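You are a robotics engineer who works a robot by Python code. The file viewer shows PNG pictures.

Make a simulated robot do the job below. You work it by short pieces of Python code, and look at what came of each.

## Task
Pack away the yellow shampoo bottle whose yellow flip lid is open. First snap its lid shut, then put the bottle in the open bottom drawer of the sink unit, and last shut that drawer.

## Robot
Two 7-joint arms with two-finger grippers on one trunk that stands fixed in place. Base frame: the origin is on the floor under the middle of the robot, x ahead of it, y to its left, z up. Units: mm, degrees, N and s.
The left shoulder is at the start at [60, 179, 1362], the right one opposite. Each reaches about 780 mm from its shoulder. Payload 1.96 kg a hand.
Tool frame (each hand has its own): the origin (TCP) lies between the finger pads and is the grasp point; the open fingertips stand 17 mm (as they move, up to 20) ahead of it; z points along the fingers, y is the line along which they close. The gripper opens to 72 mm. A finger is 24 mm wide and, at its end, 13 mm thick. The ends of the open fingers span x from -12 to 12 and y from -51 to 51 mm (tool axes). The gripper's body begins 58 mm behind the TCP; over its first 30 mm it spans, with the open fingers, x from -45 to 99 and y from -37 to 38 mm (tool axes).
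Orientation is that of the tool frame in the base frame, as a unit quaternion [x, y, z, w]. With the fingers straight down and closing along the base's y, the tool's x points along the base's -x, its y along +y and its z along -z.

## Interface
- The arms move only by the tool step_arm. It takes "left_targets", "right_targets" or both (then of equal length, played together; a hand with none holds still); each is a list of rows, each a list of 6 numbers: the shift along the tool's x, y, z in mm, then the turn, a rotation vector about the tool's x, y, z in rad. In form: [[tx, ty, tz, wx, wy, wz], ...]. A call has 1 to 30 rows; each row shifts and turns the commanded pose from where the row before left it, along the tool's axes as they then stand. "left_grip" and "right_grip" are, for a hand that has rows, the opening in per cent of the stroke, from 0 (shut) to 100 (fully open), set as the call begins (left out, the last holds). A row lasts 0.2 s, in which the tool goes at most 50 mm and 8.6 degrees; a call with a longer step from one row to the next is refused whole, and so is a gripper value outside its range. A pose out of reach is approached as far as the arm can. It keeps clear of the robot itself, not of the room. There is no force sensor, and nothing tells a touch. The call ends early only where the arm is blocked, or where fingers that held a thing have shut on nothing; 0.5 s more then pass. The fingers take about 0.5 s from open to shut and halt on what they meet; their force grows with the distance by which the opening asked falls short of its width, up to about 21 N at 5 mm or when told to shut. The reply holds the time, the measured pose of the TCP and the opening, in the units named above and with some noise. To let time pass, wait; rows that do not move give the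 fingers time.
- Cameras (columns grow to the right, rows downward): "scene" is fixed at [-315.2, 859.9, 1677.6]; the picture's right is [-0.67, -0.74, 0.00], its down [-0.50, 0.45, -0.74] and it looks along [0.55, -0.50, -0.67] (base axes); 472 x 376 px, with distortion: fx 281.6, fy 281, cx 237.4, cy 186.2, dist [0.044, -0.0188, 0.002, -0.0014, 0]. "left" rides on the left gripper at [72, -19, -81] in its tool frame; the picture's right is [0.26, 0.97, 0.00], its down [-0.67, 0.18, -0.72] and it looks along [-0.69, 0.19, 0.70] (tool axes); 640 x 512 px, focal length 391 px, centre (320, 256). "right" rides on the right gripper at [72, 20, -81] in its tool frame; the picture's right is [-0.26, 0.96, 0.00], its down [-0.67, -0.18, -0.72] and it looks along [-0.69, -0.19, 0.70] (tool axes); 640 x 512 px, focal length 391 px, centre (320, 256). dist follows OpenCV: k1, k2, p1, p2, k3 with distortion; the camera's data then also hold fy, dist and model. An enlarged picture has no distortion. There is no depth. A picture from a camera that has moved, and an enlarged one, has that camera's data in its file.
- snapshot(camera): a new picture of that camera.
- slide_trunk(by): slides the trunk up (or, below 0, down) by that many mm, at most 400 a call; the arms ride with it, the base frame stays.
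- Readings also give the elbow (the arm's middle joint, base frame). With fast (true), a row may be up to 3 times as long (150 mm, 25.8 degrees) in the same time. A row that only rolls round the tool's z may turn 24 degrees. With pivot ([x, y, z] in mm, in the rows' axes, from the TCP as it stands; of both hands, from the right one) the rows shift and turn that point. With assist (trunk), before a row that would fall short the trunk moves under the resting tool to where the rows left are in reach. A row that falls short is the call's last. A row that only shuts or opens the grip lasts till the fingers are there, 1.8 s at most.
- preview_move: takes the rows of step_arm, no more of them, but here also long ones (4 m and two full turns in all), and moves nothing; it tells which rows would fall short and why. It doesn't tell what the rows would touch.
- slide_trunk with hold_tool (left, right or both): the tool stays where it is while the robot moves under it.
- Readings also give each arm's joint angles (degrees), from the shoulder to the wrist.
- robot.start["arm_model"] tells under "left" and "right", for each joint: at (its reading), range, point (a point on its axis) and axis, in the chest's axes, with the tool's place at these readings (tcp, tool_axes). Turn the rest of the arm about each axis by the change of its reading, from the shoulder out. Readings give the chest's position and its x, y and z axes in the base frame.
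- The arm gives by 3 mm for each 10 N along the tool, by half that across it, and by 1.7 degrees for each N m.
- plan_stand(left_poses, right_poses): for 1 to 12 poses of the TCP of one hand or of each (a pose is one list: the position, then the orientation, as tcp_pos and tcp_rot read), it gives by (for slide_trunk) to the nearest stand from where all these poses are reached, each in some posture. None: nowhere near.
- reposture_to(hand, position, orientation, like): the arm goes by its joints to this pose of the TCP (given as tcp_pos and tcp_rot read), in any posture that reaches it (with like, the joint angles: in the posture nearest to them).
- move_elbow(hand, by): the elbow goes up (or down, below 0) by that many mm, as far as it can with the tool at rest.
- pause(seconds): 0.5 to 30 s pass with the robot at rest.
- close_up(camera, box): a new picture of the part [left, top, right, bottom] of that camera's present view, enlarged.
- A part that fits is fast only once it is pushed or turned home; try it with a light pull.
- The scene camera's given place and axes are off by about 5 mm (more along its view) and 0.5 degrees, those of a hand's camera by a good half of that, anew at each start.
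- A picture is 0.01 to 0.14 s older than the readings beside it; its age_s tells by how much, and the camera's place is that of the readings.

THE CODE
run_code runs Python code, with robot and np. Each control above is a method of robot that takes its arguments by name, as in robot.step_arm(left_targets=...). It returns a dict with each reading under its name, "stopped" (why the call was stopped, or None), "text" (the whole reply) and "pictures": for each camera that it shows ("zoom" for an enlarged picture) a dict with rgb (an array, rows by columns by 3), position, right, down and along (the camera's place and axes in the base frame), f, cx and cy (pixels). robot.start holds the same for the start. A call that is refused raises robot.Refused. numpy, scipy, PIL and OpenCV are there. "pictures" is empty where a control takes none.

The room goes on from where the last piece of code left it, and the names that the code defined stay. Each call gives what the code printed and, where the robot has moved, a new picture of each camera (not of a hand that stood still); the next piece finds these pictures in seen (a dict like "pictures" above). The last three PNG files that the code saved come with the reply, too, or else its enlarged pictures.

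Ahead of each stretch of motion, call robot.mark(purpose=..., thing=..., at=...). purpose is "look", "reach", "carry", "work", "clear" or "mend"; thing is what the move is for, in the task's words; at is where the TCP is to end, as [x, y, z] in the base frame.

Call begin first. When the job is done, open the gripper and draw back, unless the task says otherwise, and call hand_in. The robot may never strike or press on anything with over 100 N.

Request:
begin()

```text
The code runs in /workdir/runs/start0.
time_s: 0.0
left_tcp_pos: [256.0, 372.4, 1255.2]
left_tcp_rot: [0.001, 1.0, 0.0, 0.001]
left_grip_width: 72.0
left_joint angles: [38.8, -2.8, -5.7, 135.7, -0.3, 47.0, -44.2]
left_elbow: [73.5, 195.5, 1633.2]
right_tcp_pos: [273.9, 53.5, 1257.4]
right_tcp_rot: [-0.001, 1.0, 0.0, -0.001]
right_grip_width: 72.0
right_joint angles: [-64.9, 5.1, -18.1, 126.9, 2.2, 48.3, 45.4]
right_elbow: [92.5, -132.8, 1628.6]
trunk travel left (down, up): [-907.0, 83.0]
chest position: [1.3, 2.2, 1362.0]
chest axes: [[1.0, 0.0, -0.0006], [0.0, 1.0, -0.001], [0.0006, 0.001, 1.0]]
at 0 s; pictures: scene, right, left
```

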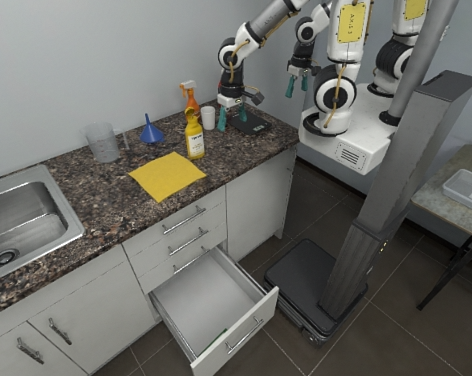

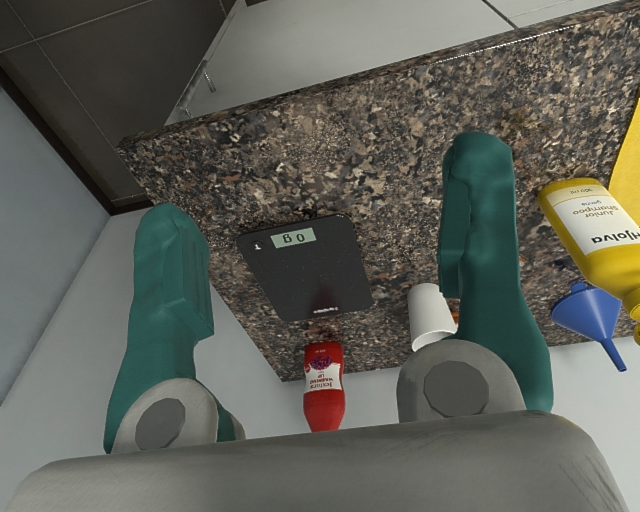

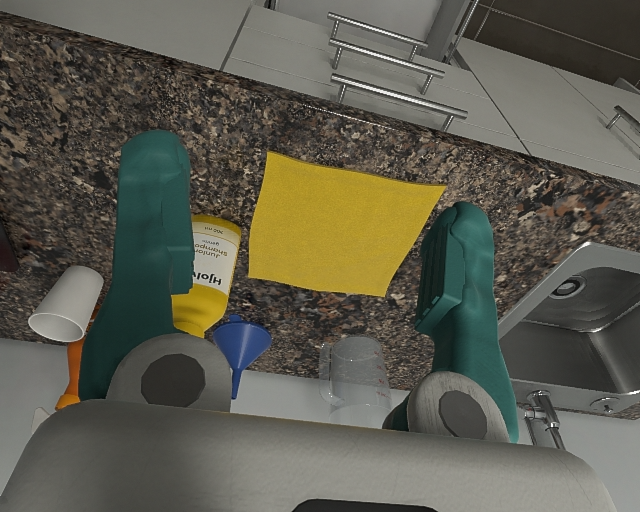

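```python
import numpy as np
from PIL import Image
print(robot.start.keys())
print(robot.start['text'] if 'text' in robot.start else '')
print(robot.start['arm_model'])
for k,v in robot.start['pictures'].items():
    print(k,{a:b for a,b in v.items() if a!='rgb'})
r=robot.close_up(camera='scene',box=[160,75,240,170])
Image.fromarray(r['pictures']['zoom']['rgb']).save('a.png')
print({a:b for a,b in r['pictures']['zoom'].items() if a!='rgb'})
r=robot.close_up(camera='scene',box=[120,190,310,376])
Image.fromarray(r['pictures']['zoom']['rgb']).save('b.png')
r=robot.close_up(camera='right',box=[480,160,640,380])
Image.fromarray(r['pictures']['zoom']['rgb']).save('c.png')
```

```text
dict_keys(['stopped', 'text', 'time_s', 'left_tcp_pos', 'left_tcp_rot', 'left_grip_width', 'left_joint angles', 'left_elbow', 'right_tcp_pos', 'right_tcp_rot', 'right_grip_width', 'right_joint angles', 'right_elbow', 'trunk travel left (down, up)', 'chest position', 'chest axes', 'pictures', 'arm_model'])
time_s: 0.0
left_tcp_pos: [256.0, 372.4, 1255.2]
left_tcp_rot: [0.001, 1.0, 0.0, 0.001]
left_grip_width: 72.0
left_joint angles: [38.8, -2.8, -5.7, 135.7, -0.3, 47.0, -44.2]
left_elbow: [73.5, 195.5, 1633.2]
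right_tcp_pos: [273.9, 53.5, 1257.4]
right_tcp_rot: [-0.001, 1.0, 0.0, -0.001]
right_grip_width: 72.0
right_joint angles: [-64.9, 5.1, -18.1, 126.9, 2.2, 48.3, 45.4]
right_elbow: [92.5, -132.8, 1628.6]
trunk travel left (down, up): [-907.0, 83.0]
chest position: [1.3, 2.2, 1362.0]
chest axes: [[1.0, 0.0, -0.0006], [0.0, 1.0, -0.001], [0.0006, 0.001, 1.0]]
{'left': {'at': [38.75, -2.8, -5.69, 135.71, -0.35, 47.03, -44.22], 'range': [[-129.0, 129.0], [-18.0, 155.0], [-147.0, 147.0], [2.0, 147.0], [-164.0, 164.0], [-115.0, 55.0], [-172.0, 172.0]], 'point': [[59.3, 177.3, -99.4], [59.2, 177.2, 0.6], [56.1, 174.6, 81.5], [73.4, 192.8, 271.9], [142.8, 260.6, 229.1], [254.7, 369.4, 84.3], [254.7, 369.5, 14.3]], 'axis': [[-0.0006, -0.001, 1.0], [-0.626, 0.7798, 0.0004], [0.0386, 0.0315, -0.9988], [-0.7002, 0.714, -0.0045], [-0.5255, -0.511, 0.6802], [-0.6972, 0.7169, -0.0001], [-0.0014, -0.0012, 1.0]], 'slides': [False, False, False, False, False, False, False], 'tcp': [254.9, 369.6, -103.7], 'tool_axes': [[-1.0, 0.0003, -0.0014], [0.0003, 1.0, 0.0012], [0.0014, 0.0012, -1.0]]}, 'right': {'at': [-64.86, 5.12, -18.05, 126.89, 2.17, 48.27, 45.43], 'range': [[-129.0, 129.0], [-18.0, 155.0], [-147.0, 147.0], [2.0, 147.0], [-164.0, 164.0], [-115.0, 55.0], [-172.0, 172.0]], 'point': [[59.3, -179.8, -99.8], [59.2, -179.9, 0.2], [62.2, -173.5, 80.9], [92.9, -133.3, 266.2], [160.6, -62.7, 225.4], [272.1, 50.7, 83.8], [272.1, 50.7, 13.8]], 'axis': [[0.0006, 0.001, -1.0], [-0.9053, 0.4249, -0.0001], [0.0374, 0.0798, 0.9961], [-0.7295, 0.6834, -0.0274], [0.5237, 0.5324, -0.665], [-0.7123, 0.7019, 0.0009], [-0.0001, 0.0013, -1.0]], 'slides': [False, False, False, False, False, False, False], 'tcp': [272.1, 50.9, -104.2], 'tool_axes': [[-1.0, 0.0001, 0.0001], [0.0001, 1.0, 0.0013], [-0.0001,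 0.0013, -1.0]]}}
scene {'position': array([-315.2,  859.9, 1677.6]), 'right': array([-0.6689, -0.7433,  0.    ]), 'down': array([-0.498 ,  0.4481, -0.7424]), 'along': array([ 0.5519, -0.4966, -0.6699]), 'f': 281.6, 'cx': 237.4, 'cy': 186.2, 'fy': 281.0, 'dist': array([ 0.044 , -0.0188,  0.002 , -0.0014,  0.    ]), 'model': 'radial', 'age_s': 0.047}
right {'position': array([ 201.6,   73.8, 1337.1]), 'right': array([2.635e-01, 9.646e-01, 4.000e-04]), 'down': array([ 0.6746, -0.1845,  0.7147]), 'along': array([ 0.6895, -0.1881, -0.6994]), 'f': 390.7, 'cx': 320.0, 'cy': 256.0, 'age_s': 0.021}
left {'position': array([ 185.9,  352.6, 1337.8]), 'right': array([-2.633e-01,  9.647e-01, -6.000e-04]), 'down': array([0.6734, 0.1842, 0.7159]), 'along': array([ 0.6908,  0.1881, -0.6982]), 'f': 390.7, 'cx': 320.0, 'cy': 256.0, 'age_s': 0.029}
{'position': array([-315.2,  859.9, 1677.6]), 'right': array([-0.6689, -0.7433,  0.    ]), 'down': array([-0.498 ,  0.4481, -0.7424]), 'along': array([ 0.5519, -0.4966, -0.6699]), 'f': 1118.1, 'cx': 383.6, 'cy': 440.6, 'age_s': 0.047}
at 0 s; pictures: a.png, b.png, c.png
```

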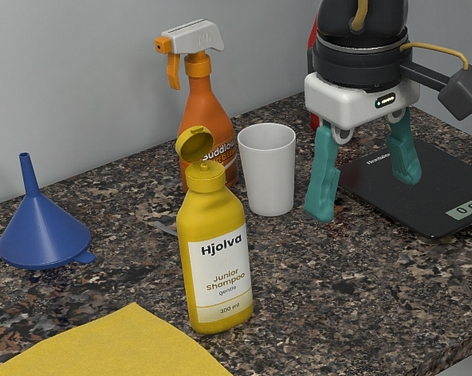

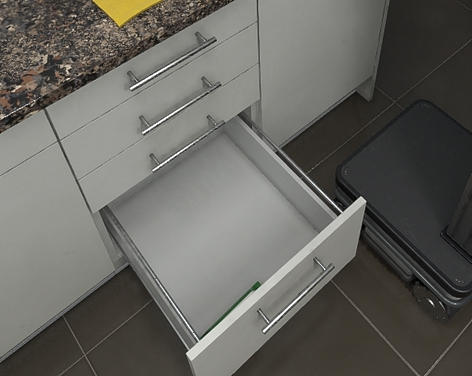

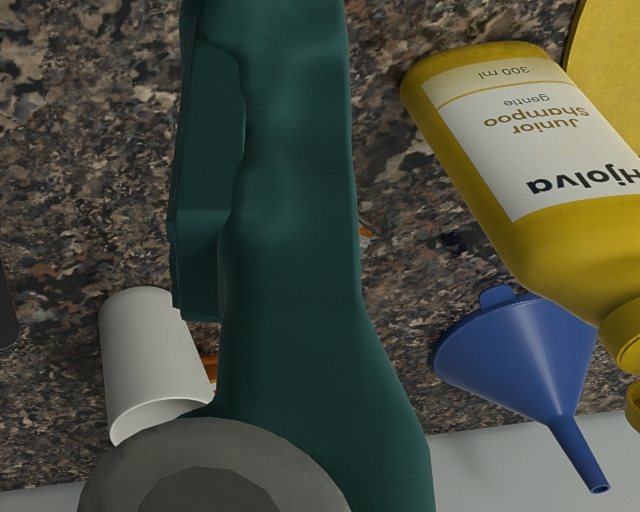

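```python
import cv2
from scipy.spatial.transform import Rotation as Rot
from scipy.optimize import least_squares
np.set_printoptions(precision=1,suppress=True)
def ray(c,u,v):
    if 'dist' in c:
        K=np.array([[c['f'],0,c['cx']],[0,c.get('fy',c['f']),c['cy']],[0,0,1]])
        x,y=cv2.undistortPoints(np.array([[[u,v]]],float),K,np.array(c['dist']))[0,0]
    else:
        x=(u-c['cx'])/c['f'];y=(v-c['cy'])/c['f']
    d=c['right']*x+c['down']*y+c['along']
    return np.array(c['position'],float),d/np.linalg.norm(d)
def proj(c,P):
    P=np.atleast_2d(np.array(P,float))-c['position']
    z=P@c['along'];x=P@c['right']/z;y=P@c['down']/z
    if 'dist' in c:
        k1,k2,p1,p2,k3=c['dist'];r2=x*x+y*y;s=1+k1*r2+k2*r2*r2
        x,y=x*s+2*p1*x*y+p2*(r2+2*x*x),y*s+p1*(r2+2*y*y)+2*p2*x*y
    return np.stack([c['cx']+c['f']*x,c['cy']+c.get('fy',c['f'])*y],1)
def tri(*obs):
    A=np.zeros((3,3));b=np.zeros(3);R=[]
    for c,u,v in obs:
        o,d=ray(c,u,v);M=np.eye(3)-np.outer(d,d);A+=M;b+=M@o;R.append((o,M))
    p=np.linalg.solve(A,b)
    return p,[round(float(np.linalg.norm(M@(p-o))),1) for o,M in R]
def onp(c,u,v,val,ax=2):
    o,d=ray(c,u,v);return o+d*(val-o[ax])/d[ax]
def zoom(cam,box,name=None,sc=2):
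    c=robot.close_up(camera=cam,box=box)['pictures']['zoom']
    c=dict(c)
    if sc!=1:
        c['rgb']=cv2.resize(c['rgb'],None,fx=sc,fy=sc,interpolation=cv2.INTER_CUBIC)
        c['f']*=sc;c['cx']=(c['cx']+.5)*sc-.5;c['cy']=(c['cy']+.5)*sc-.5
    if name: Image.fromarray(c['rgb']).save(name)
    return c
S0=robot.start['pictures']
z1=zoom('scene',[160,100,239,163],'a.png')
z2=zoom('scene',[176,102,208,128],'b.png')
z3=zoom('left',[140,200,320,344],'c.png',1.5)
```

```text
at 0 s; pictures: a.png, b.png, c.png
```

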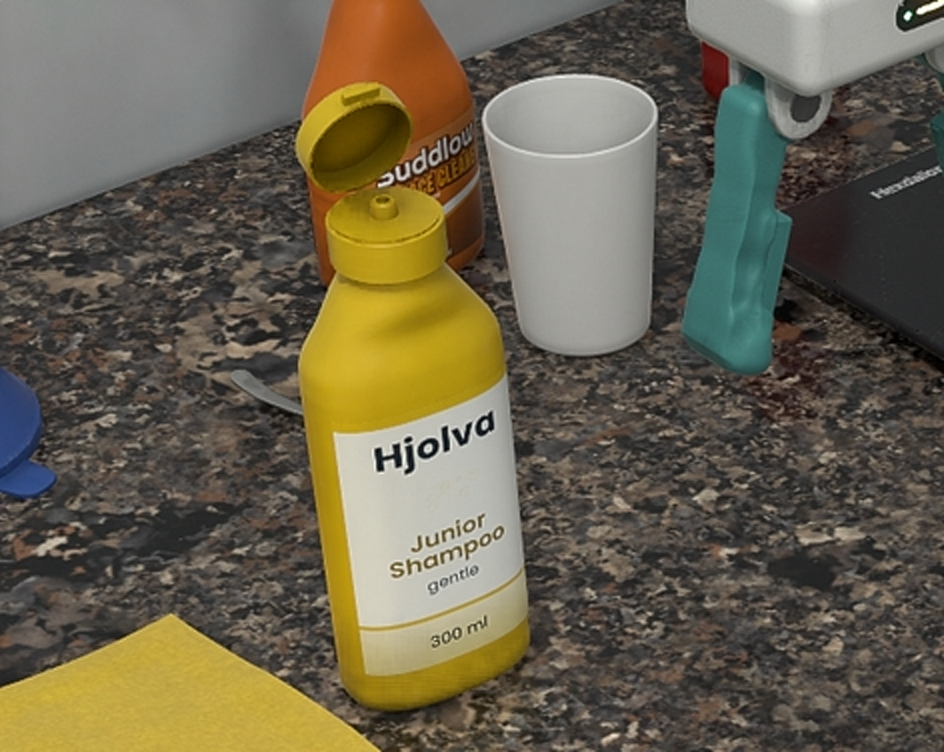

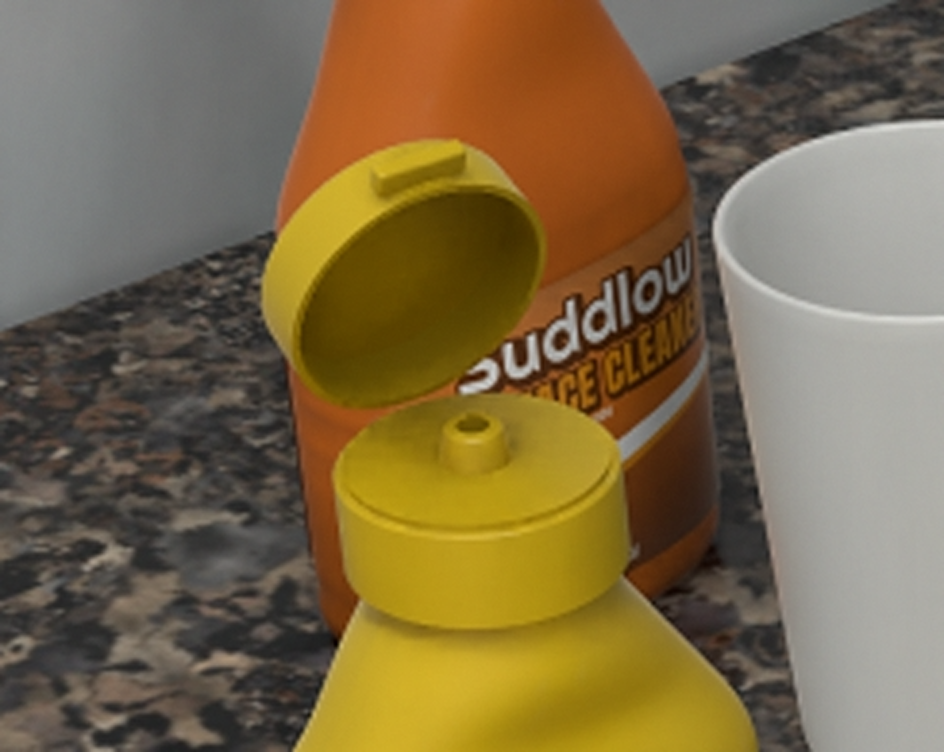

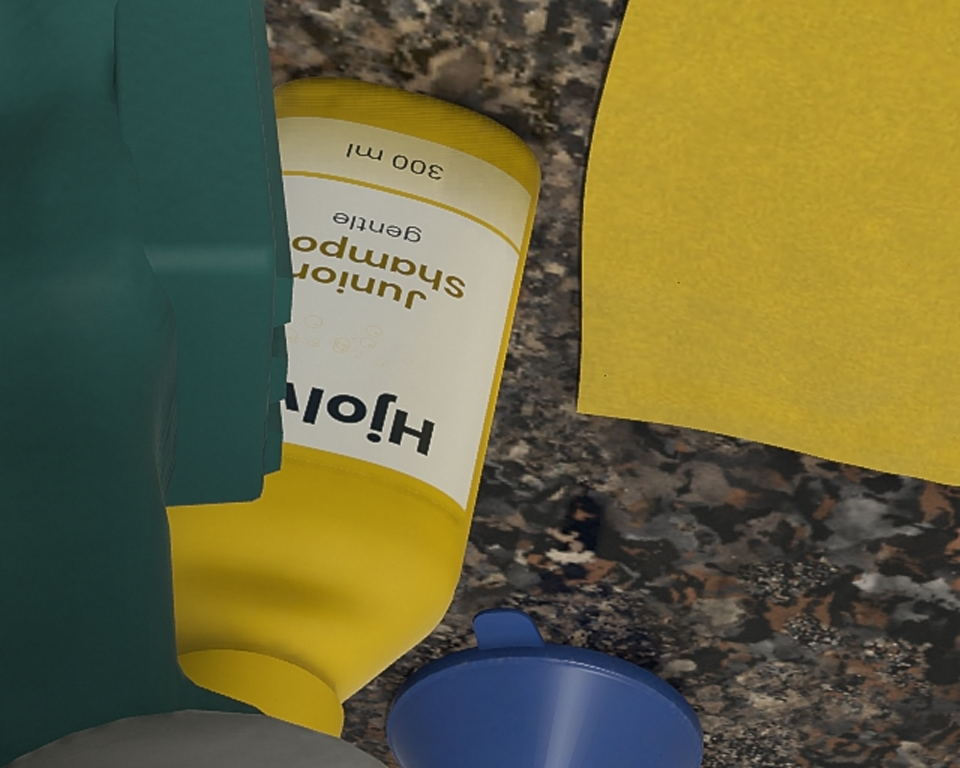

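```python
z4=zoom('right',[520,170,640,350],'a.png',1.5)
z5=zoom('scene',[140,190,290,376],'b.png',2.5)
z6=zoom('left',[300,0,500,160],'c.png',1.5)
```

```text
at 0 s; pictures: a.png, b.png, c.png
```

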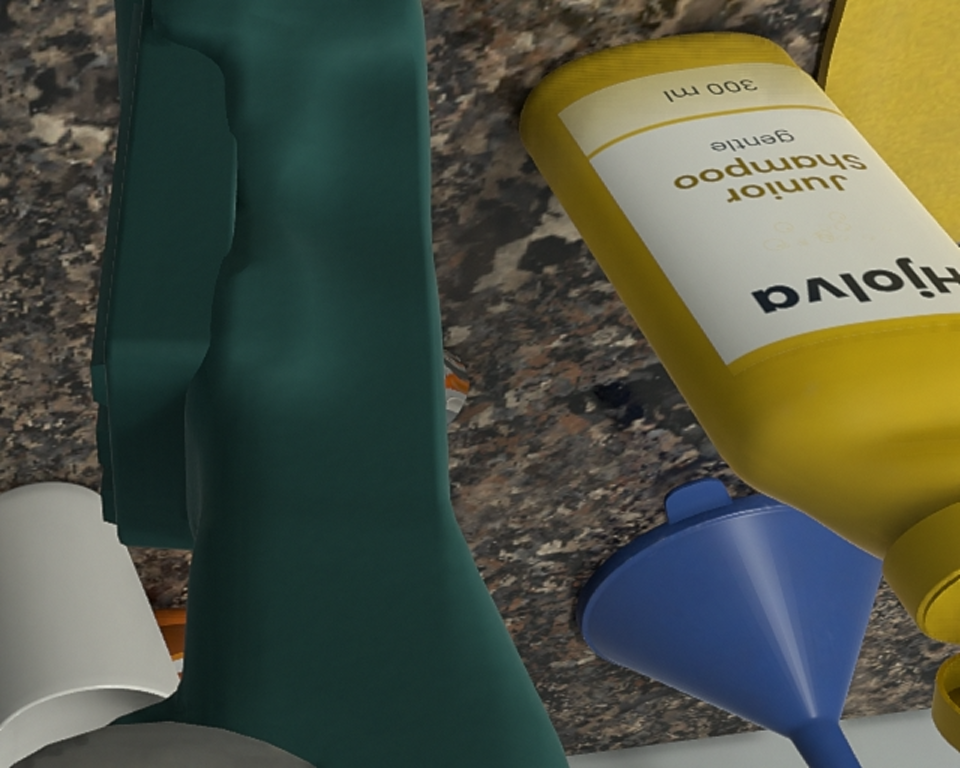

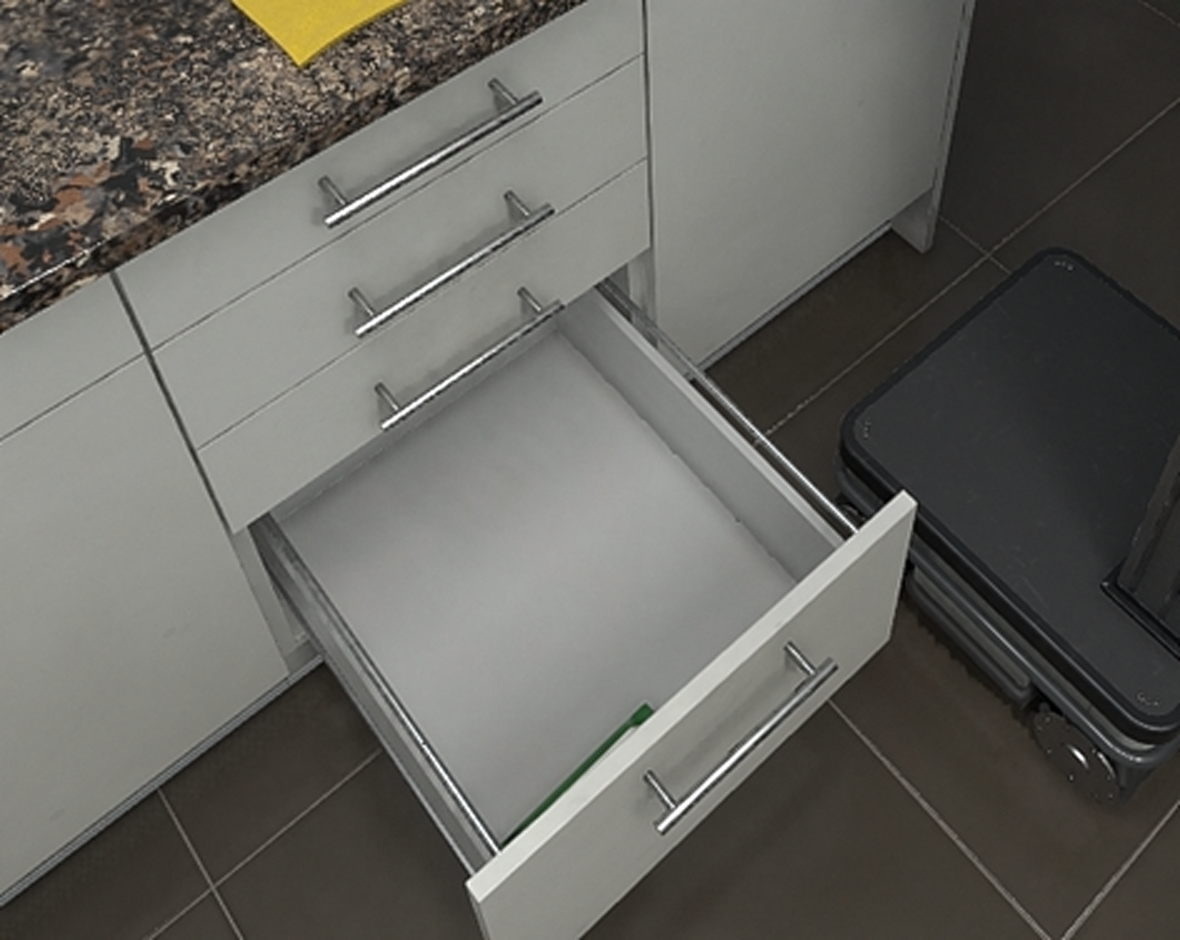

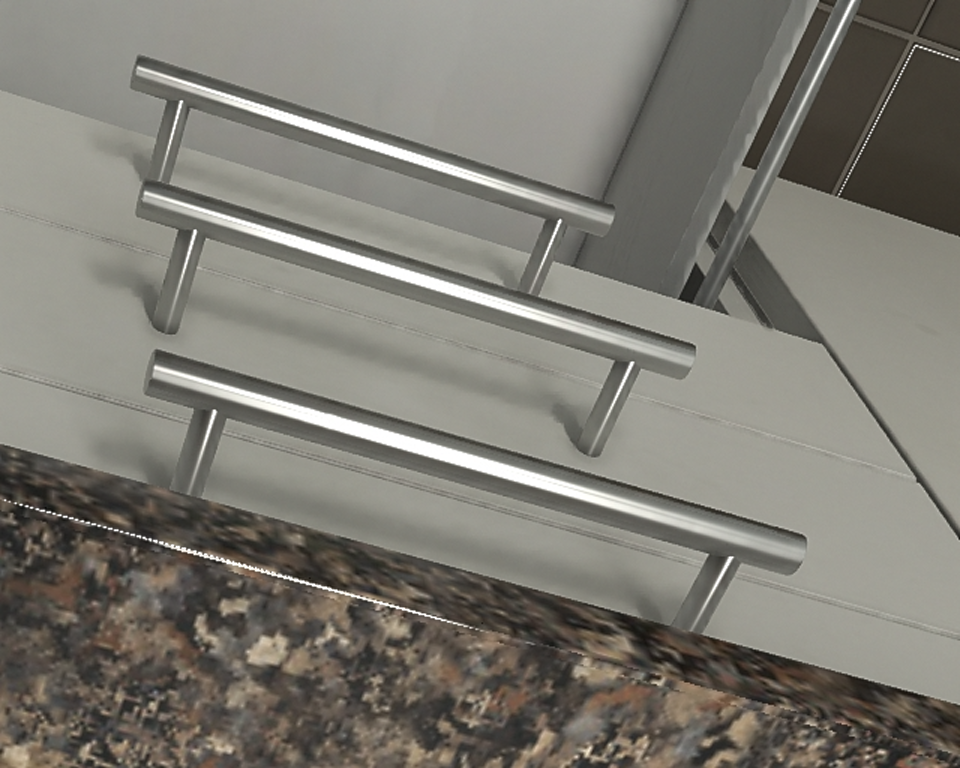

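```python
print('3 of 300',tri((z1,435,643),(z3,436,172),(z4,750,86)))
print('l of ml',tri((z1,487,622),(z3,349,151),(z4,667,98)))
print('S',tri((z1,395,571),(z3,456,287),(z4,856,161)))
print('o Hjolva',tri((z1,426,448),(z3,343,409),(z4,891,281)))
print('label top left',tri((z1,333,434),(z3,466,511)))
print('label top right',tri((z1,507,375),(z4,728,364)))
print('label bot left',tri((z1,365,675),(z3,530,195)))
print('cloth corner',tri((z1,172,614),(z3,578,412)))
print('cloth corner2',tri((z5,302,66),(S0['left'],446,185)))
print('funnel tab',tri((z3,505,612),(z4,694,485),(z1,48,487)))
print('h1 L',tri((z5,328,221),(z6,803,554)))
print('h1 R',tri((z5,539,97),(z6,150,373)))
print('h2 L',tri((z5,358,332),(z6,692,362)))
print('h2 R',tri((z5,550,209),(z6,141,199)))
print('h3 L',tri((z5,384,427),(z6,611,221)))
print('h3 R',tri((z5,561,306),(z6,135,72)))
print('drawer3 bottom-left',tri((z5,233,534),(z6,822,343)))
print('drawer2/3 left',tri((z5,197,449),(z6,917,481)))
```

```text
3 of 300 (array([558.8, 315.8, 952.4]), [2.1, 2.6, 1.7])
l of ml (array([557. , 294. , 952.5]), [2.2, 3.0, 1.8])
S (array([561.6, 327. , 987.2]), [2.5, 2.5, 2.1])
o Hjolva (array([ 557. ,  310.5, 1034.3]), [2.3, 1.8, 1.5])
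label top left (array([ 563.3,  342.6, 1052.1]), [1.1, 1.1])
label top right (array([ 563.4,  268.8, 1045.9]), [0.8, 0.8])
label bot left (array([564.3, 342.1, 949.2]), [1.1, 1.1])
cloth corner (array([659.9, 365.7, 937. ]), [1.5, 1.5])
cloth corner2 (array([425.4, 582.8, 929.9]), [1.4, 1.4])
funnel tab (array([779.2, 351.7, 927.5]), [4.7, 2.8, 3.8])
h1 L (array([373.8, 612.9, 826.6]), [1.3, 1.3])
h1 R (array([374.9, 418.8, 822.5]), [0.0, 0.0])
h2 L (array([374.6, 613.1, 684.7]), [1.1, 1.1])
h2 R (array([376. , 419.1, 679.4]), [0.3, 0.3])
h3 L (array([375.2, 613.2, 541.7]), [0.9, 0.9])
h3 R (array([375.9, 419.1, 536.3]), [0.2, 0.2])
drawer3 bottom-left (array([415.3, 751.7, 470.7]), [3.3, 3.3])
drawer2/3 left (array([415. , 750.8, 611.3]), [2.7, 2.7])
at 0 s; pictures: none, as the robot has not moved
```

```python
for nm,u,v in [('nozzle top',474,423),('cap deck centre',478,460),('deck left',333,472),('deck right',622,455),('deck near',482,535),('cap bottom near',490,630),('tab centre',420,165),('lid rim centre',420,296)]:
    print(nm,[onp(z2,u,v,y,1) for y in (304,307)])
for nm,u,v in [('bottom left',345,690),('bottom front-left',385,710),('bottom mid',460,693),('bottom right',528,652)]:
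    print(nm,onp(z1,u,v,928))
for nm,u,v in [('b',340,78),('b',440,95),('b',520,135)]:
    print(nm,onp(z3,u,v,928))
for nm,u,v in [('b',525,105),('b',600,50),('b',700,32),('b',780,48)]:
    print(nm,onp(z4,u,v,928))
print('drawer front top corners')
for u,v in [(468,884),(481,899),(905,490),(916,503)]:
    print([onp(z5,u,v,z) for z in (460,470)])
print('front bottom right',[onp(z5,890,637,y,1) for y in (278,285)])
print('handle',onp(z5,660,828,613,1),onp(z5,834,664,419,1))
print('right edges of drawers',onp(z5,643,54,413,0),onp(z5,646,159,413,0),onp(z5,649,246,413,0))
print('left edges',onp(z5,153,350,413,0),onp(z5,197,449,413,0),onp(z5,233,534,413,0))
print('floor edge right',[onp(z5,556,327,y,1) for y in (305,315,325)],[onp(z5,797,582,y,1) for y in (305,315,325)])
print('floor edge left L cam',[onp(z6,687,0,z) for z in (200,230,260,290)],[onp(z6,572,265,z) for z in (200,230,260,290)])
print('counter edge',onp(z6,0,500,928),onp(z6,480,630,928),onp(z5,0,300,928))
```

```text
nozzle top [array([ 575.7,  304. , 1123.6]), array([ 570.9,  307. , 1126.5])]
cap deck centre [array([ 575.8,  304. , 1117.8]), array([ 571. ,  307. , 1120.8])]
deck left [array([ 615. ,  304. , 1100.1]), array([ 610. ,  307. , 1103.2])]
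deck right [array([ 539.2,  304. , 1133.3]), array([ 534.6,  307. , 1136.2])]
deck near [array([ 577.1,  304. , 1105.6]), array([ 572.3,  307. , 1108.7])]
cap bottom near [array([ 578. ,  304. , 1090.2]), array([ 573.1,  307. , 1093.4])]
tab centre [array([ 581.7,  304. , 1160.1]), array([ 576.8,  307. , 1162.9])]
lid rim centre [array([ 585.8,  304. , 1139. ]), array([ 580.9,  307. , 1141.9])]
bottom left [588.8 337.8 928. ]
bottom front-left [568.5 334.  928. ]
bottom mid [558.4 306.9 928. ]
bottom right [562.4 272.2 928. ]
b [555.4 289.8 928. ]
b [554.4 314.8 928. ]
b [562.6 336.2 928. ]
b [569.8 264.9 928. ]
b [554.3 283.7 928. ]
b [555.2 310.9 928. ]
b [567.5 334.6 928. ]
drawer front top corners
[array([ 62.2, 756. , 460. ]), array([ 59.1, 756.9, 470. ])]
[array([ 47.7, 754.6, 460. ]), array([ 44.8, 755.4, 470. ])]
[array([ 57.3, 281. , 460. ]), array([ 54.2, 285.8, 470. ])]
[array([ 42.2, 283. , 460. ]), array([ 39.3, 287.8, 470. ])]
front bottom right [array([ 45.2, 278. , 174.1]), array([ 40.9, 285. , 192.2])]
handle [ 12.2 613.  394.4] [  7.3 419.  401.3]
right edges of drawers [413.  279.2 750.1] [413.  280.7 607.4] [413.  281.4 472. ]
left edges [413.  752.6 757.4] [413.  752.6 618.5] [413.  754.  480.1]
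floor edge right [array([571.7, 305. , 180. ]), array([555.8, 315. , 206.9]), array([539.8, 325. , 233.9])] [array([153.5, 305. , 164.8]), array([145.1, 315. , 192. ]), array([136.6, 325. , 219.3])]
floor edge left L cam [array([348.2, 714.4, 200. ]), array([343.9, 704.9, 230. ]), array([339.7, 695.3, 260. ]), array([335.4, 685.8, 290. ])] [array([482.4, 713.4, 200. ]), array([474.6, 703.9, 230. ]), array([466.7, 694.4, 260. ]), array([458.9, 684.8, 290. ])]
counter edge [371.6 380.7 928. ] [372.4 497.  928. ] [375.2 826.5 928. ]
at 0 s; pictures: none, as the robot has not moved
```

```python
from PIL import ImageDraw
def capmodel(p):
    cx,cy,cz,R,hb,hl,th,yaw=p
    t=np.linspace(0,2*np.pi,361)
    Rz=Rot.from_euler('z',yaw,degrees=True).as_matrix()
    circ=lambda z:np.stack([R*np.cos(t),R*np.sin(t),z+0*t],1)
    H=np.array([R,0,0]);Ry=Rot.from_euler('y',th,degrees=True).as_matrix()
    W=lambda P:P@Rz.T+[cx,cy,cz]
    L=lambda P:W((P-H)@Ry.T+H)
    return dict(deck=W(circ(0)),bot=W(circ(-hb)),rim=L(circ(0)),top=L(circ(hl)))
obs2={'deck':[(333,475),(345,502),(400,528),(470,536),(550,524),(605,494),(622,460),(600,425),(560,403),(480,392),(400,407),(355,437)],
'bot':[(346,582),(380,610),(430,626),(490,630),(560,616),(610,590),(628,562)],
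'rim':[(293,345),(300,380),(330,404),(370,407),(450,382),(510,325),(540,275),(545,235),(520,195),(470,184),(400,200),(340,250),(305,305)],
'top':[(263,295),(272,250),(300,208),(345,168),(400,143)]}
def res(q):
    p=[q[0],305.5,*q[1:]];m=capmodel(p);r=[]
    for k,pts in obs2.items():
        uv=proj(z2,m[k])
        for pt in pts: r.append(np.min(np.linalg.norm(uv-pt,axis=1)))
    return r
s=least_squares(res,[574,1118,20,16,11,65,0],diff_step=None,x_scale=1,loss='soft_l1')
print(s.x,np.array(s.fun))
def overlay(c,curves,name,pts=()):
    im=Image.fromarray(c['rgb']).copy();d=ImageDraw.Draw(im)
    for cv in curves: d.line([tuple(x) for x in proj(c,cv)],fill=(255,0,0),width=1)
    for p in pts:
        u,v=proj(c,p)[0];d.ellipse([u-3,v-3,u+3,v+3],outline=(255,0,255))
    im.save(name)
cap=[s.x[0],305.5,*s.x[1:]]
m=capmodel(cap)
overlay(z2,m.values(),'a.png');overlay(z3,m.values(),'b.png');overlay(z4,m.values(),'c.png')
```

```text
[ 572.4 1119.4   20.5   14.6    9.3   69.2   -3.6] [0.9 2.8 1.1 1.3 1.9 0.9 6.7 9.8 5.  0.5 1.  2.9 3.9 0.8 0.9 1.2 1.2 2.4
 7.8 4.2 5.6 6.8 7.3 1.7 2.6 1.  2.5 1.5 0.1 4.1 0.7 4.3 8.8 2.2 0.4 1.9
 1.8]
at 0 s; pictures: a.png, b.png, c.png
```

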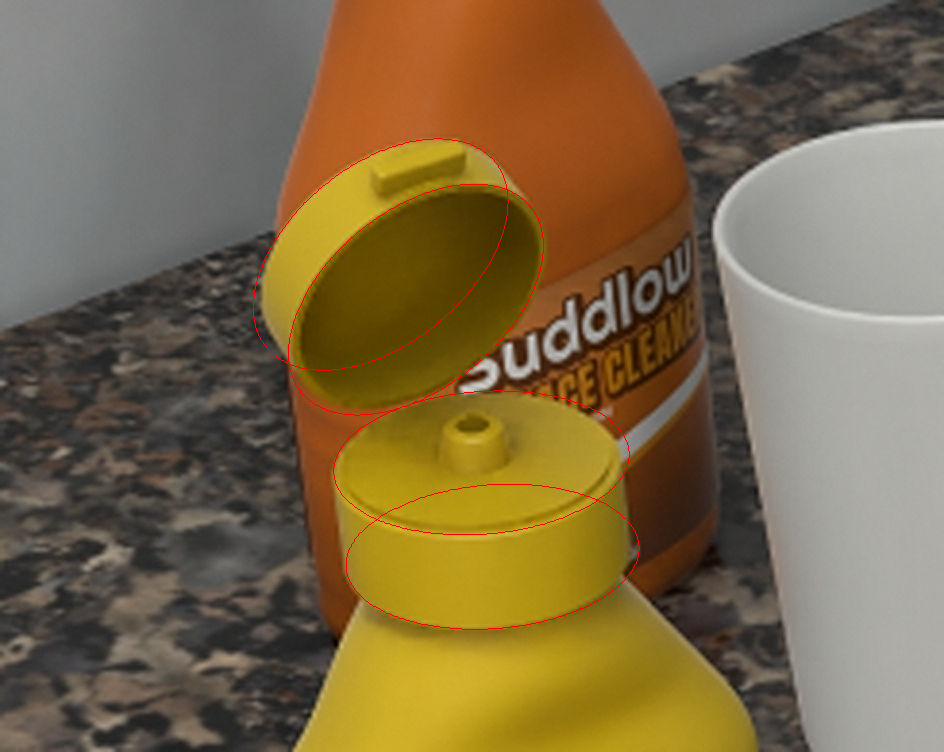

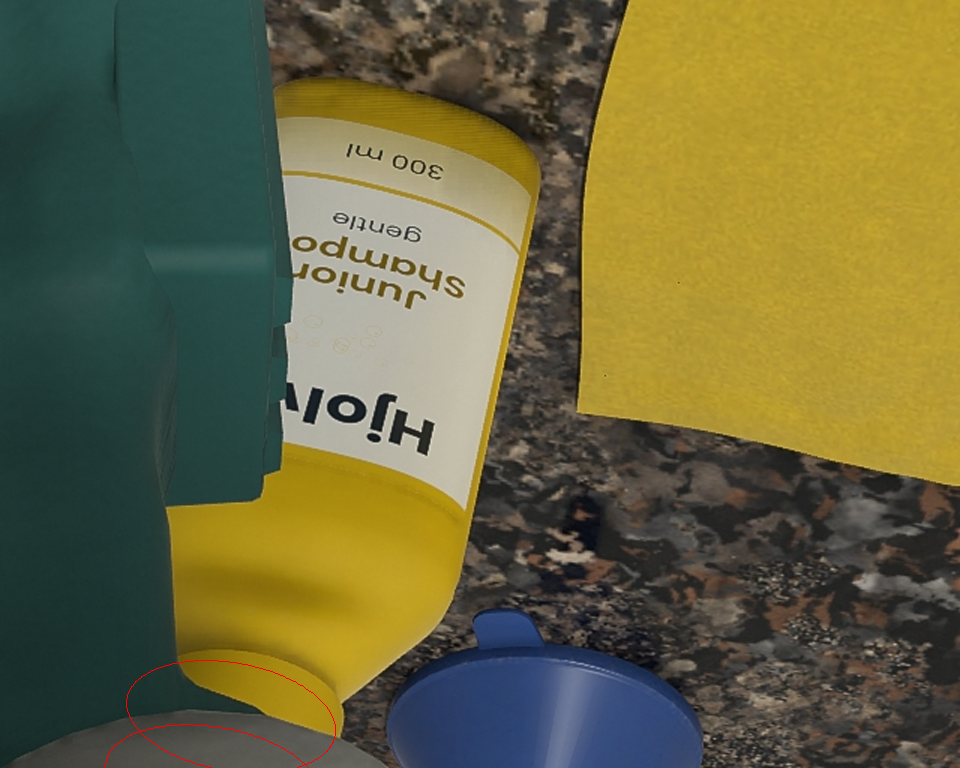

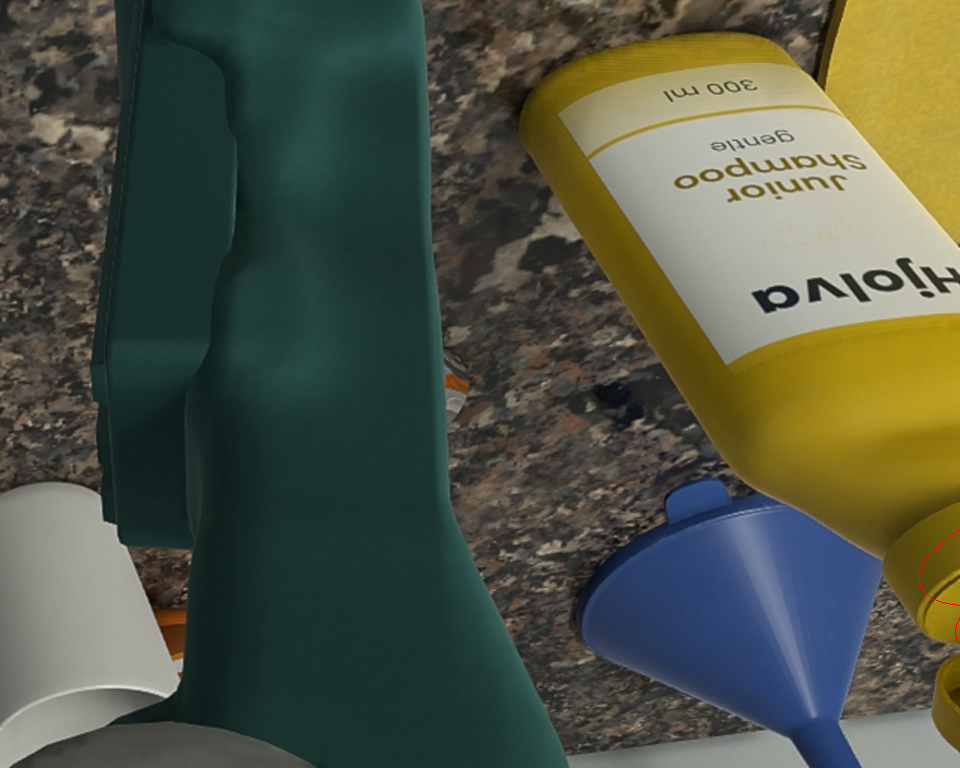

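```python
AM=robot.start['arm_model']
def fk(h,q,chest=(1.3,2.2,1362.)):
    M=AM[h];R=np.eye(3);t=np.zeros(3);pts=[]
    for i in range(7):
        p=np.array(M['point'][i]);a=np.array(M['axis'][i]);a=a/np.linalg.norm(a)
        pts.append(R@p+t+chest)
        Ri=Rot.from_rotvec(a*np.radians(q[i]-M['at'][i])).as_matrix()
        t=t+R@(p-Ri@p);R=R@Ri
    return R@np.array(M['tcp'])+t+chest,R@np.array(M['tool_axes']).T,np.array(pts)
def ik(h,P,Rm,q0,cz=1362.,w=0.02):
    rg=np.array(AM[h]['range']);q0=np.clip(q0,rg[:,0]+2.1,rg[:,1]-2.1)
    def f(q):
        p,R,_=fk(h,q,(1.3,2.2,cz))
        return np.r_[p-P,300*Rot.from_matrix(R.T@Rm).as_rotvec(),w*(q-q0)]
    s=least_squares(f,q0,bounds=(rg[:,0]+2,rg[:,1]-2))
    return s.x,np.linalg.norm(s.fun[:3]),np.degrees(np.linalg.norm(s.fun[3:6])/300)
def frame(z,y):
    z=np.array(z,float);z/=np.linalg.norm(z);y=np.array(y,float);y-=z*(y@z);y/=np.linalg.norm(y)
    return np.stack([np.cross(y,z),y,z],1)
def ori(az,pitch):
    # fingers point toward azimuth az, pitch below the horizontal; camera on the under/near side
    a,p=np.radians([az,pitch])
    return frame([np.cos(a)*np.cos(p),np.sin(a)*np.cos(p),-np.sin(p)],[-np.sin(a),np.cos(a),0])
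qL=np.array(AM['left']['at']);qR=np.array(AM['right']['at'])
for cz in (1400,1362,1280,1200):
    print('chest',cz)
    for az,p,P in [(0,90,(580,304,1147)),(0,90,(600,304,1190)),(0,75,(575,304,1147)),(0,90,(575,304,1115)),(-90,60,(575,320,1050)),(-90,45,(575,320,1040)),(90,60,(575,290,1050))]:
        print(' L',az,p,P,ik('left',np.array(P),ori(az,p),qL,cz))
    for az,p,P in [(40,30,(590,300,1175)),(40,45,(590,300,1175)),(40,30,(560,296,1145))]:
        print(' R',az,p,P,ik('right',np.array(P),ori(az,p),qR,cz))
z7=zoom('scene',[200,0,472,217],'a.png',2.5)
z8=zoom('scene',[205,85,265,135],'b.png',2)
```

```text
chest 1400
 L 0 90 (580, 304, 1147) (array([ 13.5,  63.2,   0. ,  63.1,   0. ,  53. , -13.5]), np.float64(2.6792271518059816), np.float64(0.7099025650692904))
 L 0 90 (600, 304, 1190) (array([ 13. ,  58.1,   0.1,  65.1,  -0. ,  53. , -13. ]), np.float64(14.176900227851602), np.float64(3.809567343553786))
 L 0 75 (575, 304, 1147) (array([ 14.9,  54.5,  -0.1,  81.5,   8. ,  29.8, -21.4]), np.float64(0.012010449701935611), np.float64(0.0011178233809521429))
 L 0 90 (575, 304, 1115) (array([ 12.3,  67.8,  -2.3,  60.8,   2.8,  51.5, -15. ]), np.float64(0.022930737395325303), np.float64(0.0027673569691095867))
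 L -90 60 (575, 320, 1050) (array([  36.9,   83.4,   25.9,   54.1,   -0. ,   53. , -120. ]), np.float64(25.795063106307534), np.float64(6.397593095364329))
 L -90 45 (575, 320, 1040) (array([  45.5,   88.3,   35.7,   57.1,   -0. ,   53. , -124.5]), np.float64(45.609288395568235), np.float64(11.617860714808396))
 L 90 60 (575, 290, 1050) (array([-15.8,  85.6, -34.7,  55.8,   7.2,  46.2,  95.5]), np.float64(0.026395274406634063), np.float64(0.0045759809016316325))
 R 40 30 (590, 300, 1175) (array([-47.7,  80. , -12.1,  44.7, -17.2,  -4.1,  30.2]), np.float64(0.03222988807345946), np.float64(0.001474588304186895))
 R 40 45 (590, 300, 1175) (array([-43.5,  90.5,  -6.1,  16.1,   3.9,  28.5,   3.4]), np.float64(0.5183516737898926), np.float64(0.03580089783022325))
 R 40 30 (560, 296, 1145) (array([-55.9,  79.9, -22.6,  54.6,  -7.2, -11.8,  31.9]), np.float64(0.019410461933196885), np.float64(0.0010789228671866163))
chest 1362
 L 0 90 (580, 304, 1147) (array([ 13.5,  56.6,   0.1,  68.4,  -0. ,  53. , -13.5]), np.float64(7.51582431282163), np.float64(2.0508411345063506))
 L 0 90 (600, 304, 1190) (array([ 13. ,  52.1,   0.1,  69.5,  -0. ,  53. , -13. ]), np.float64(19.781364843648443), np.float64(5.426310207813686))
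 L 0 75 (575, 304, 1147) (array([ 14.9,  49.2,  -0. ,  83. ,   7.1,  33.5, -20.4]), np.float64(0.011356524100062026), np.float64(0.0011678148460015445))
 L 0 90 (575, 304, 1115) (array([ 13.6,  61.6,   0. ,  64.9,   0. ,  53. , -13.6]), np.float64(1.8266145368192788), np.float64(0.48863911833447354))
 L -90 60 (575, 320, 1050) (array([  38.5,   77.1,   26.9,   60.1,   -0. ,   53. , -118.4]), np.float64(25.76332554366935), np.float64(6.7134959108034735))
 L -90 45 (575, 320, 1040) (array([  47.4,   82.8,   37. ,   62.6,   -0. ,   53. , -122.5]), np.float64(44.15366646742471), np.float64(11.693439975621223))
 L 90 60 (575, 290, 1050) (array([-17.6,  79.1, -35.6,  61.9,   7.3,  46.7,  93.1]), np.float64(0.021604059038465157), np.float64(0.004201312028814049))
 R 40 30 (590, 300, 1175) (array([-46.9,  73.2,  -9.3,  49.8, -18.3,  -2.6,  28.1]), np.float64(0.026528843847156428), np.float64(0.0016873543853365336))
 R 40 45 (590, 300, 1175) (array([-43.5,  80.6,  -3.6,  27.7,   1. ,  26.9,   3.6]), np.float64(0.08330335985903393), np.float64(0.0059510818294639615))
 R 40 30 (560, 296, 1145) (array([-55.5,  72.9, -20.2,  59.9, -10.5, -10.6,  31.6]), np.float64(0.016136823175699647), np.float64(0.0009600426191266634))
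chest 1280
 L 0 90 (580, 304, 1147) (array([ 13.5,  43.8,   0.1,  77.3,  -0. ,  53. , -13.5]), np.float64(21.517635061682533), np.float64(6.026581797260979))
 L 0 90 (600, 304, 1190) (array([ 13.1,  40.4,   0.1,  76.8,  -0. ,  53. , -13. ]), np.float64(35.119373813957026), np.float64(9.829121427435553))
 L 0 75 (575, 304, 1147) (array([ 15.4,  39.7,   0.6,  82.6,   5.1,  43.4, -18.2]), np.float64(0.011108673931616775), np.float64(0.0013641799772009977))
 L 0 90 (575, 304, 1115) (array([ 13.7,  47.9,   0.1,  75.2,  -0. ,  53. , -13.6]), np.float64(14.211048044250868), np.float64(3.964646543896442))
 L -90 60 (575, 320, 1050) (array([  42.2,   64.4,   30.3,   71.2,   -0. ,   53. , -114.7]), np.float64(30.849053958926937), np.float64(8.512343504162066))
 L -90 45 (575, 320, 1040) (array([  51.8,   71.9,   41.3,   72.7,   -0. ,   53. , -117.6]), np.float64(46.10371757486128), np.float64(12.783292896054006))
 L 90 60 (575, 290, 1050) (array([-19.4,  66.4, -36.2,  69.4,   3.7,  50.6,  90.2]), np.float64(0.016102367791283375), np.float64(0.003684731264936454))
 R 40 30 (590, 300, 1175) (array([-44. ,  62. ,  -2.8,  54.4, -16.6,   3.9,  20.1]), np.float64(0.022678100310765795), np.float64(0.0022102550219959354))
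 R 40 45 (590, 300, 1175) (array([-43.8,  71.1,  -4.5,  30.4,   2.5,  33.7,   2.6]), np.float64(0.06724020258382842), np.float64(0.0056660637815864))
 R 40 30 (560, 296, 1145) (array([-52.6,  59.9, -14. ,  65.8, -16.2,  -4.7,  29.3]), np.float64(0.013804965801621851), np.float64(0.001009056075858038))
chest 1200
 L 0 90 (580, 304, 1147) (array([ 13.6,  33.2,   0.1,  82.9,  -0. ,  53. , -13.5]), np.float64(39.14427646152439), np.float64(11.00326240616716))
 L 0 90 (600, 304, 1190) (array([ 13.1,  31. ,   0.1,  81. ,  -0. ,  53. , -13. ]), np.float64(53.55179950154033), np.float64(15.051800749121576))
 L 0 75 (575, 304, 1147) (array([ 19.8,  32.8,   6.9,  79.2,   0. ,  53. , -14.5]), np.float64(2.7313820367052903), np.float64(0.7659299376130982))
 L 0 90 (575, 304, 1115) (array([ 13.7,  36.5,   0.1,  81.9,  -0. ,  53. , -13.6]), np.float64(30.611546429654698), np.float64(8.605250467363396))
 L -90 60 (575, 320, 1050) (array([  46.8,   53.7,   35.5,   79.2,   -0. ,   53. , -110.9]), np.float64(41.1986912980378), np.float64(11.565594435662582))
 L -90 45 (575, 320, 1040) (array([  56.8,   62.7,   47.3,   80.3,   -0. ,   53. , -112.5]), np.float64(53.33484189274865), np.float64(14.984112263465398))
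 L 90 60 (575, 290, 1050) (array([-21.6,  54.5, -37.8,  75.9,  -0. ,  53. ,  87.7]), np.float64(6.7802580576378295), np.float64(1.8939445972383624))
 R 40 30 (590, 300, 1175) (array([-42.9,  55. ,  -0.5,  52. ,  -9.2,  13.3,  10.5]), np.float64(0.023212112601387273), np.float64(0.002370768758436233))
 R 40 45 (590, 300, 1175) (array([-43.6,  72.1,  -8.2,  14.1,   6.3,  48.8,   2.1]), np.float64(2.442115399037378), np.float64(0.24011246931113517))
 R 40 30 (560, 296, 1145) (array([-48.3,  50.5,  -6.4,  65.9, -15.9,   4.2,  22.2]), np.float64(0.01461162059283348), np.float64(0.0016375981650121108))
at 0 s; pictures: a.png, b.png
```

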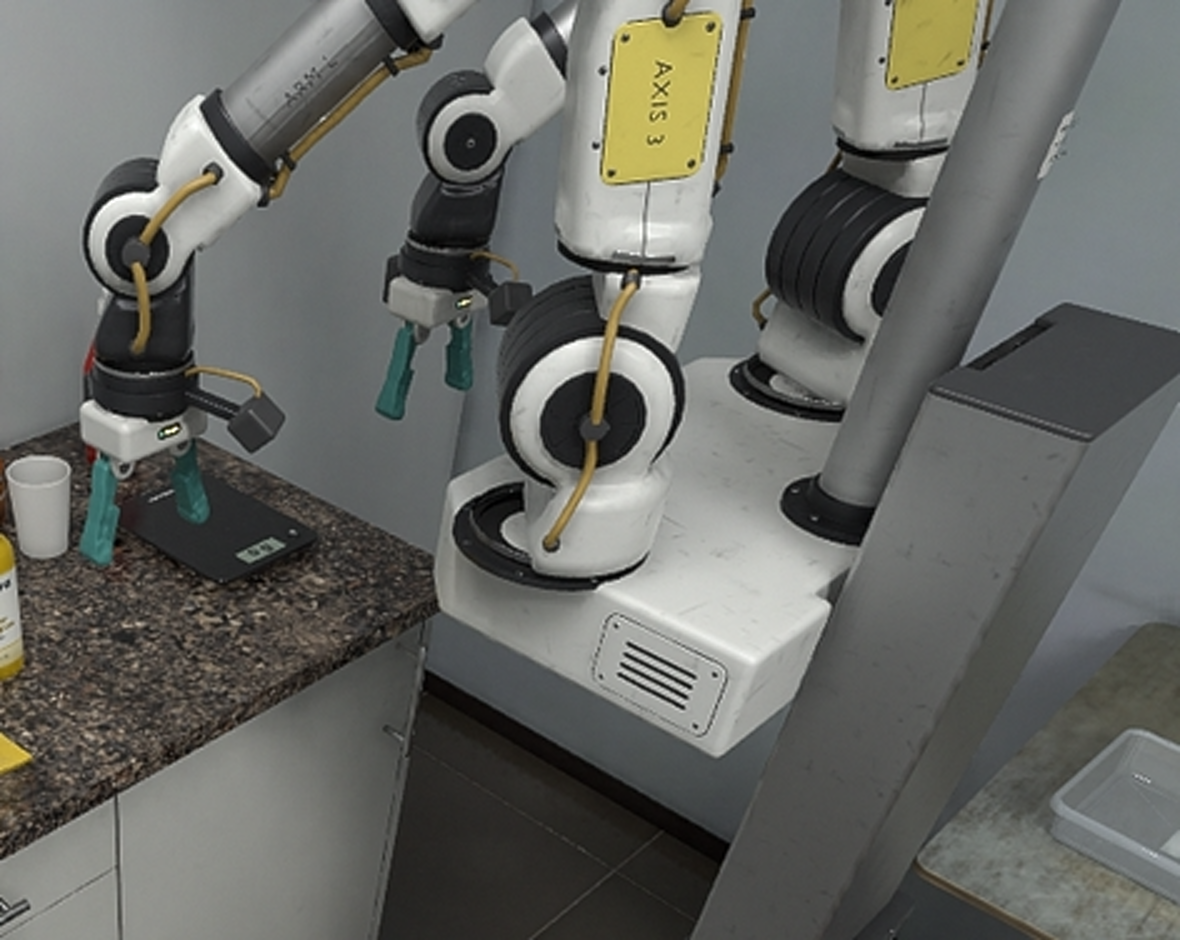

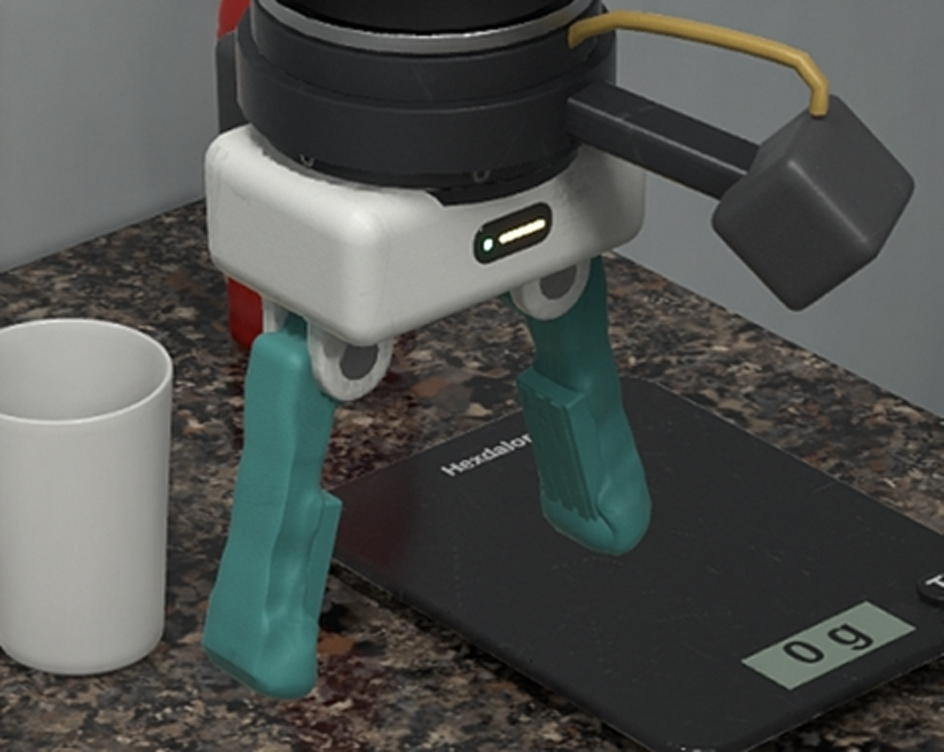

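```python
za=zoom('left',[370,180,540,450],'a.png',2)
zb=zoom('left',[70,110,240,420],'b.png',2)
print('chest top edge',onp(z7,745,660,1262),onp(z7,450,490,1262),onp(z7,745,660,1250),onp(z7,450,490,1250))
print('chest bottom',[onp(z7,718,757,y,1) for y in (240,260)],[onp(z7,440,610,y,1) for y in (240,260)])
print(proj(z7,[[60,179,1262],[60,179,1362],[256,372,1255]]))
```

```text
chest top edge [-102.4  218.1 1262. ] [ 141.9  181.6 1262. ] [ -96.2  199.6 1250. ] [ 155.1  162.  1250. ]
chest bottom [array([-115.1,  240. , 1208.9]), array([-121.5,  260. , 1224. ])] [array([  94.4,  240. , 1210.7]), array([  81.2,  260. , 1225.8])]
[[549.7 532.3]
 [583.4 387.2]
 [139.8 529.2]]
at 0 s; pictures: a.png, b.png
```

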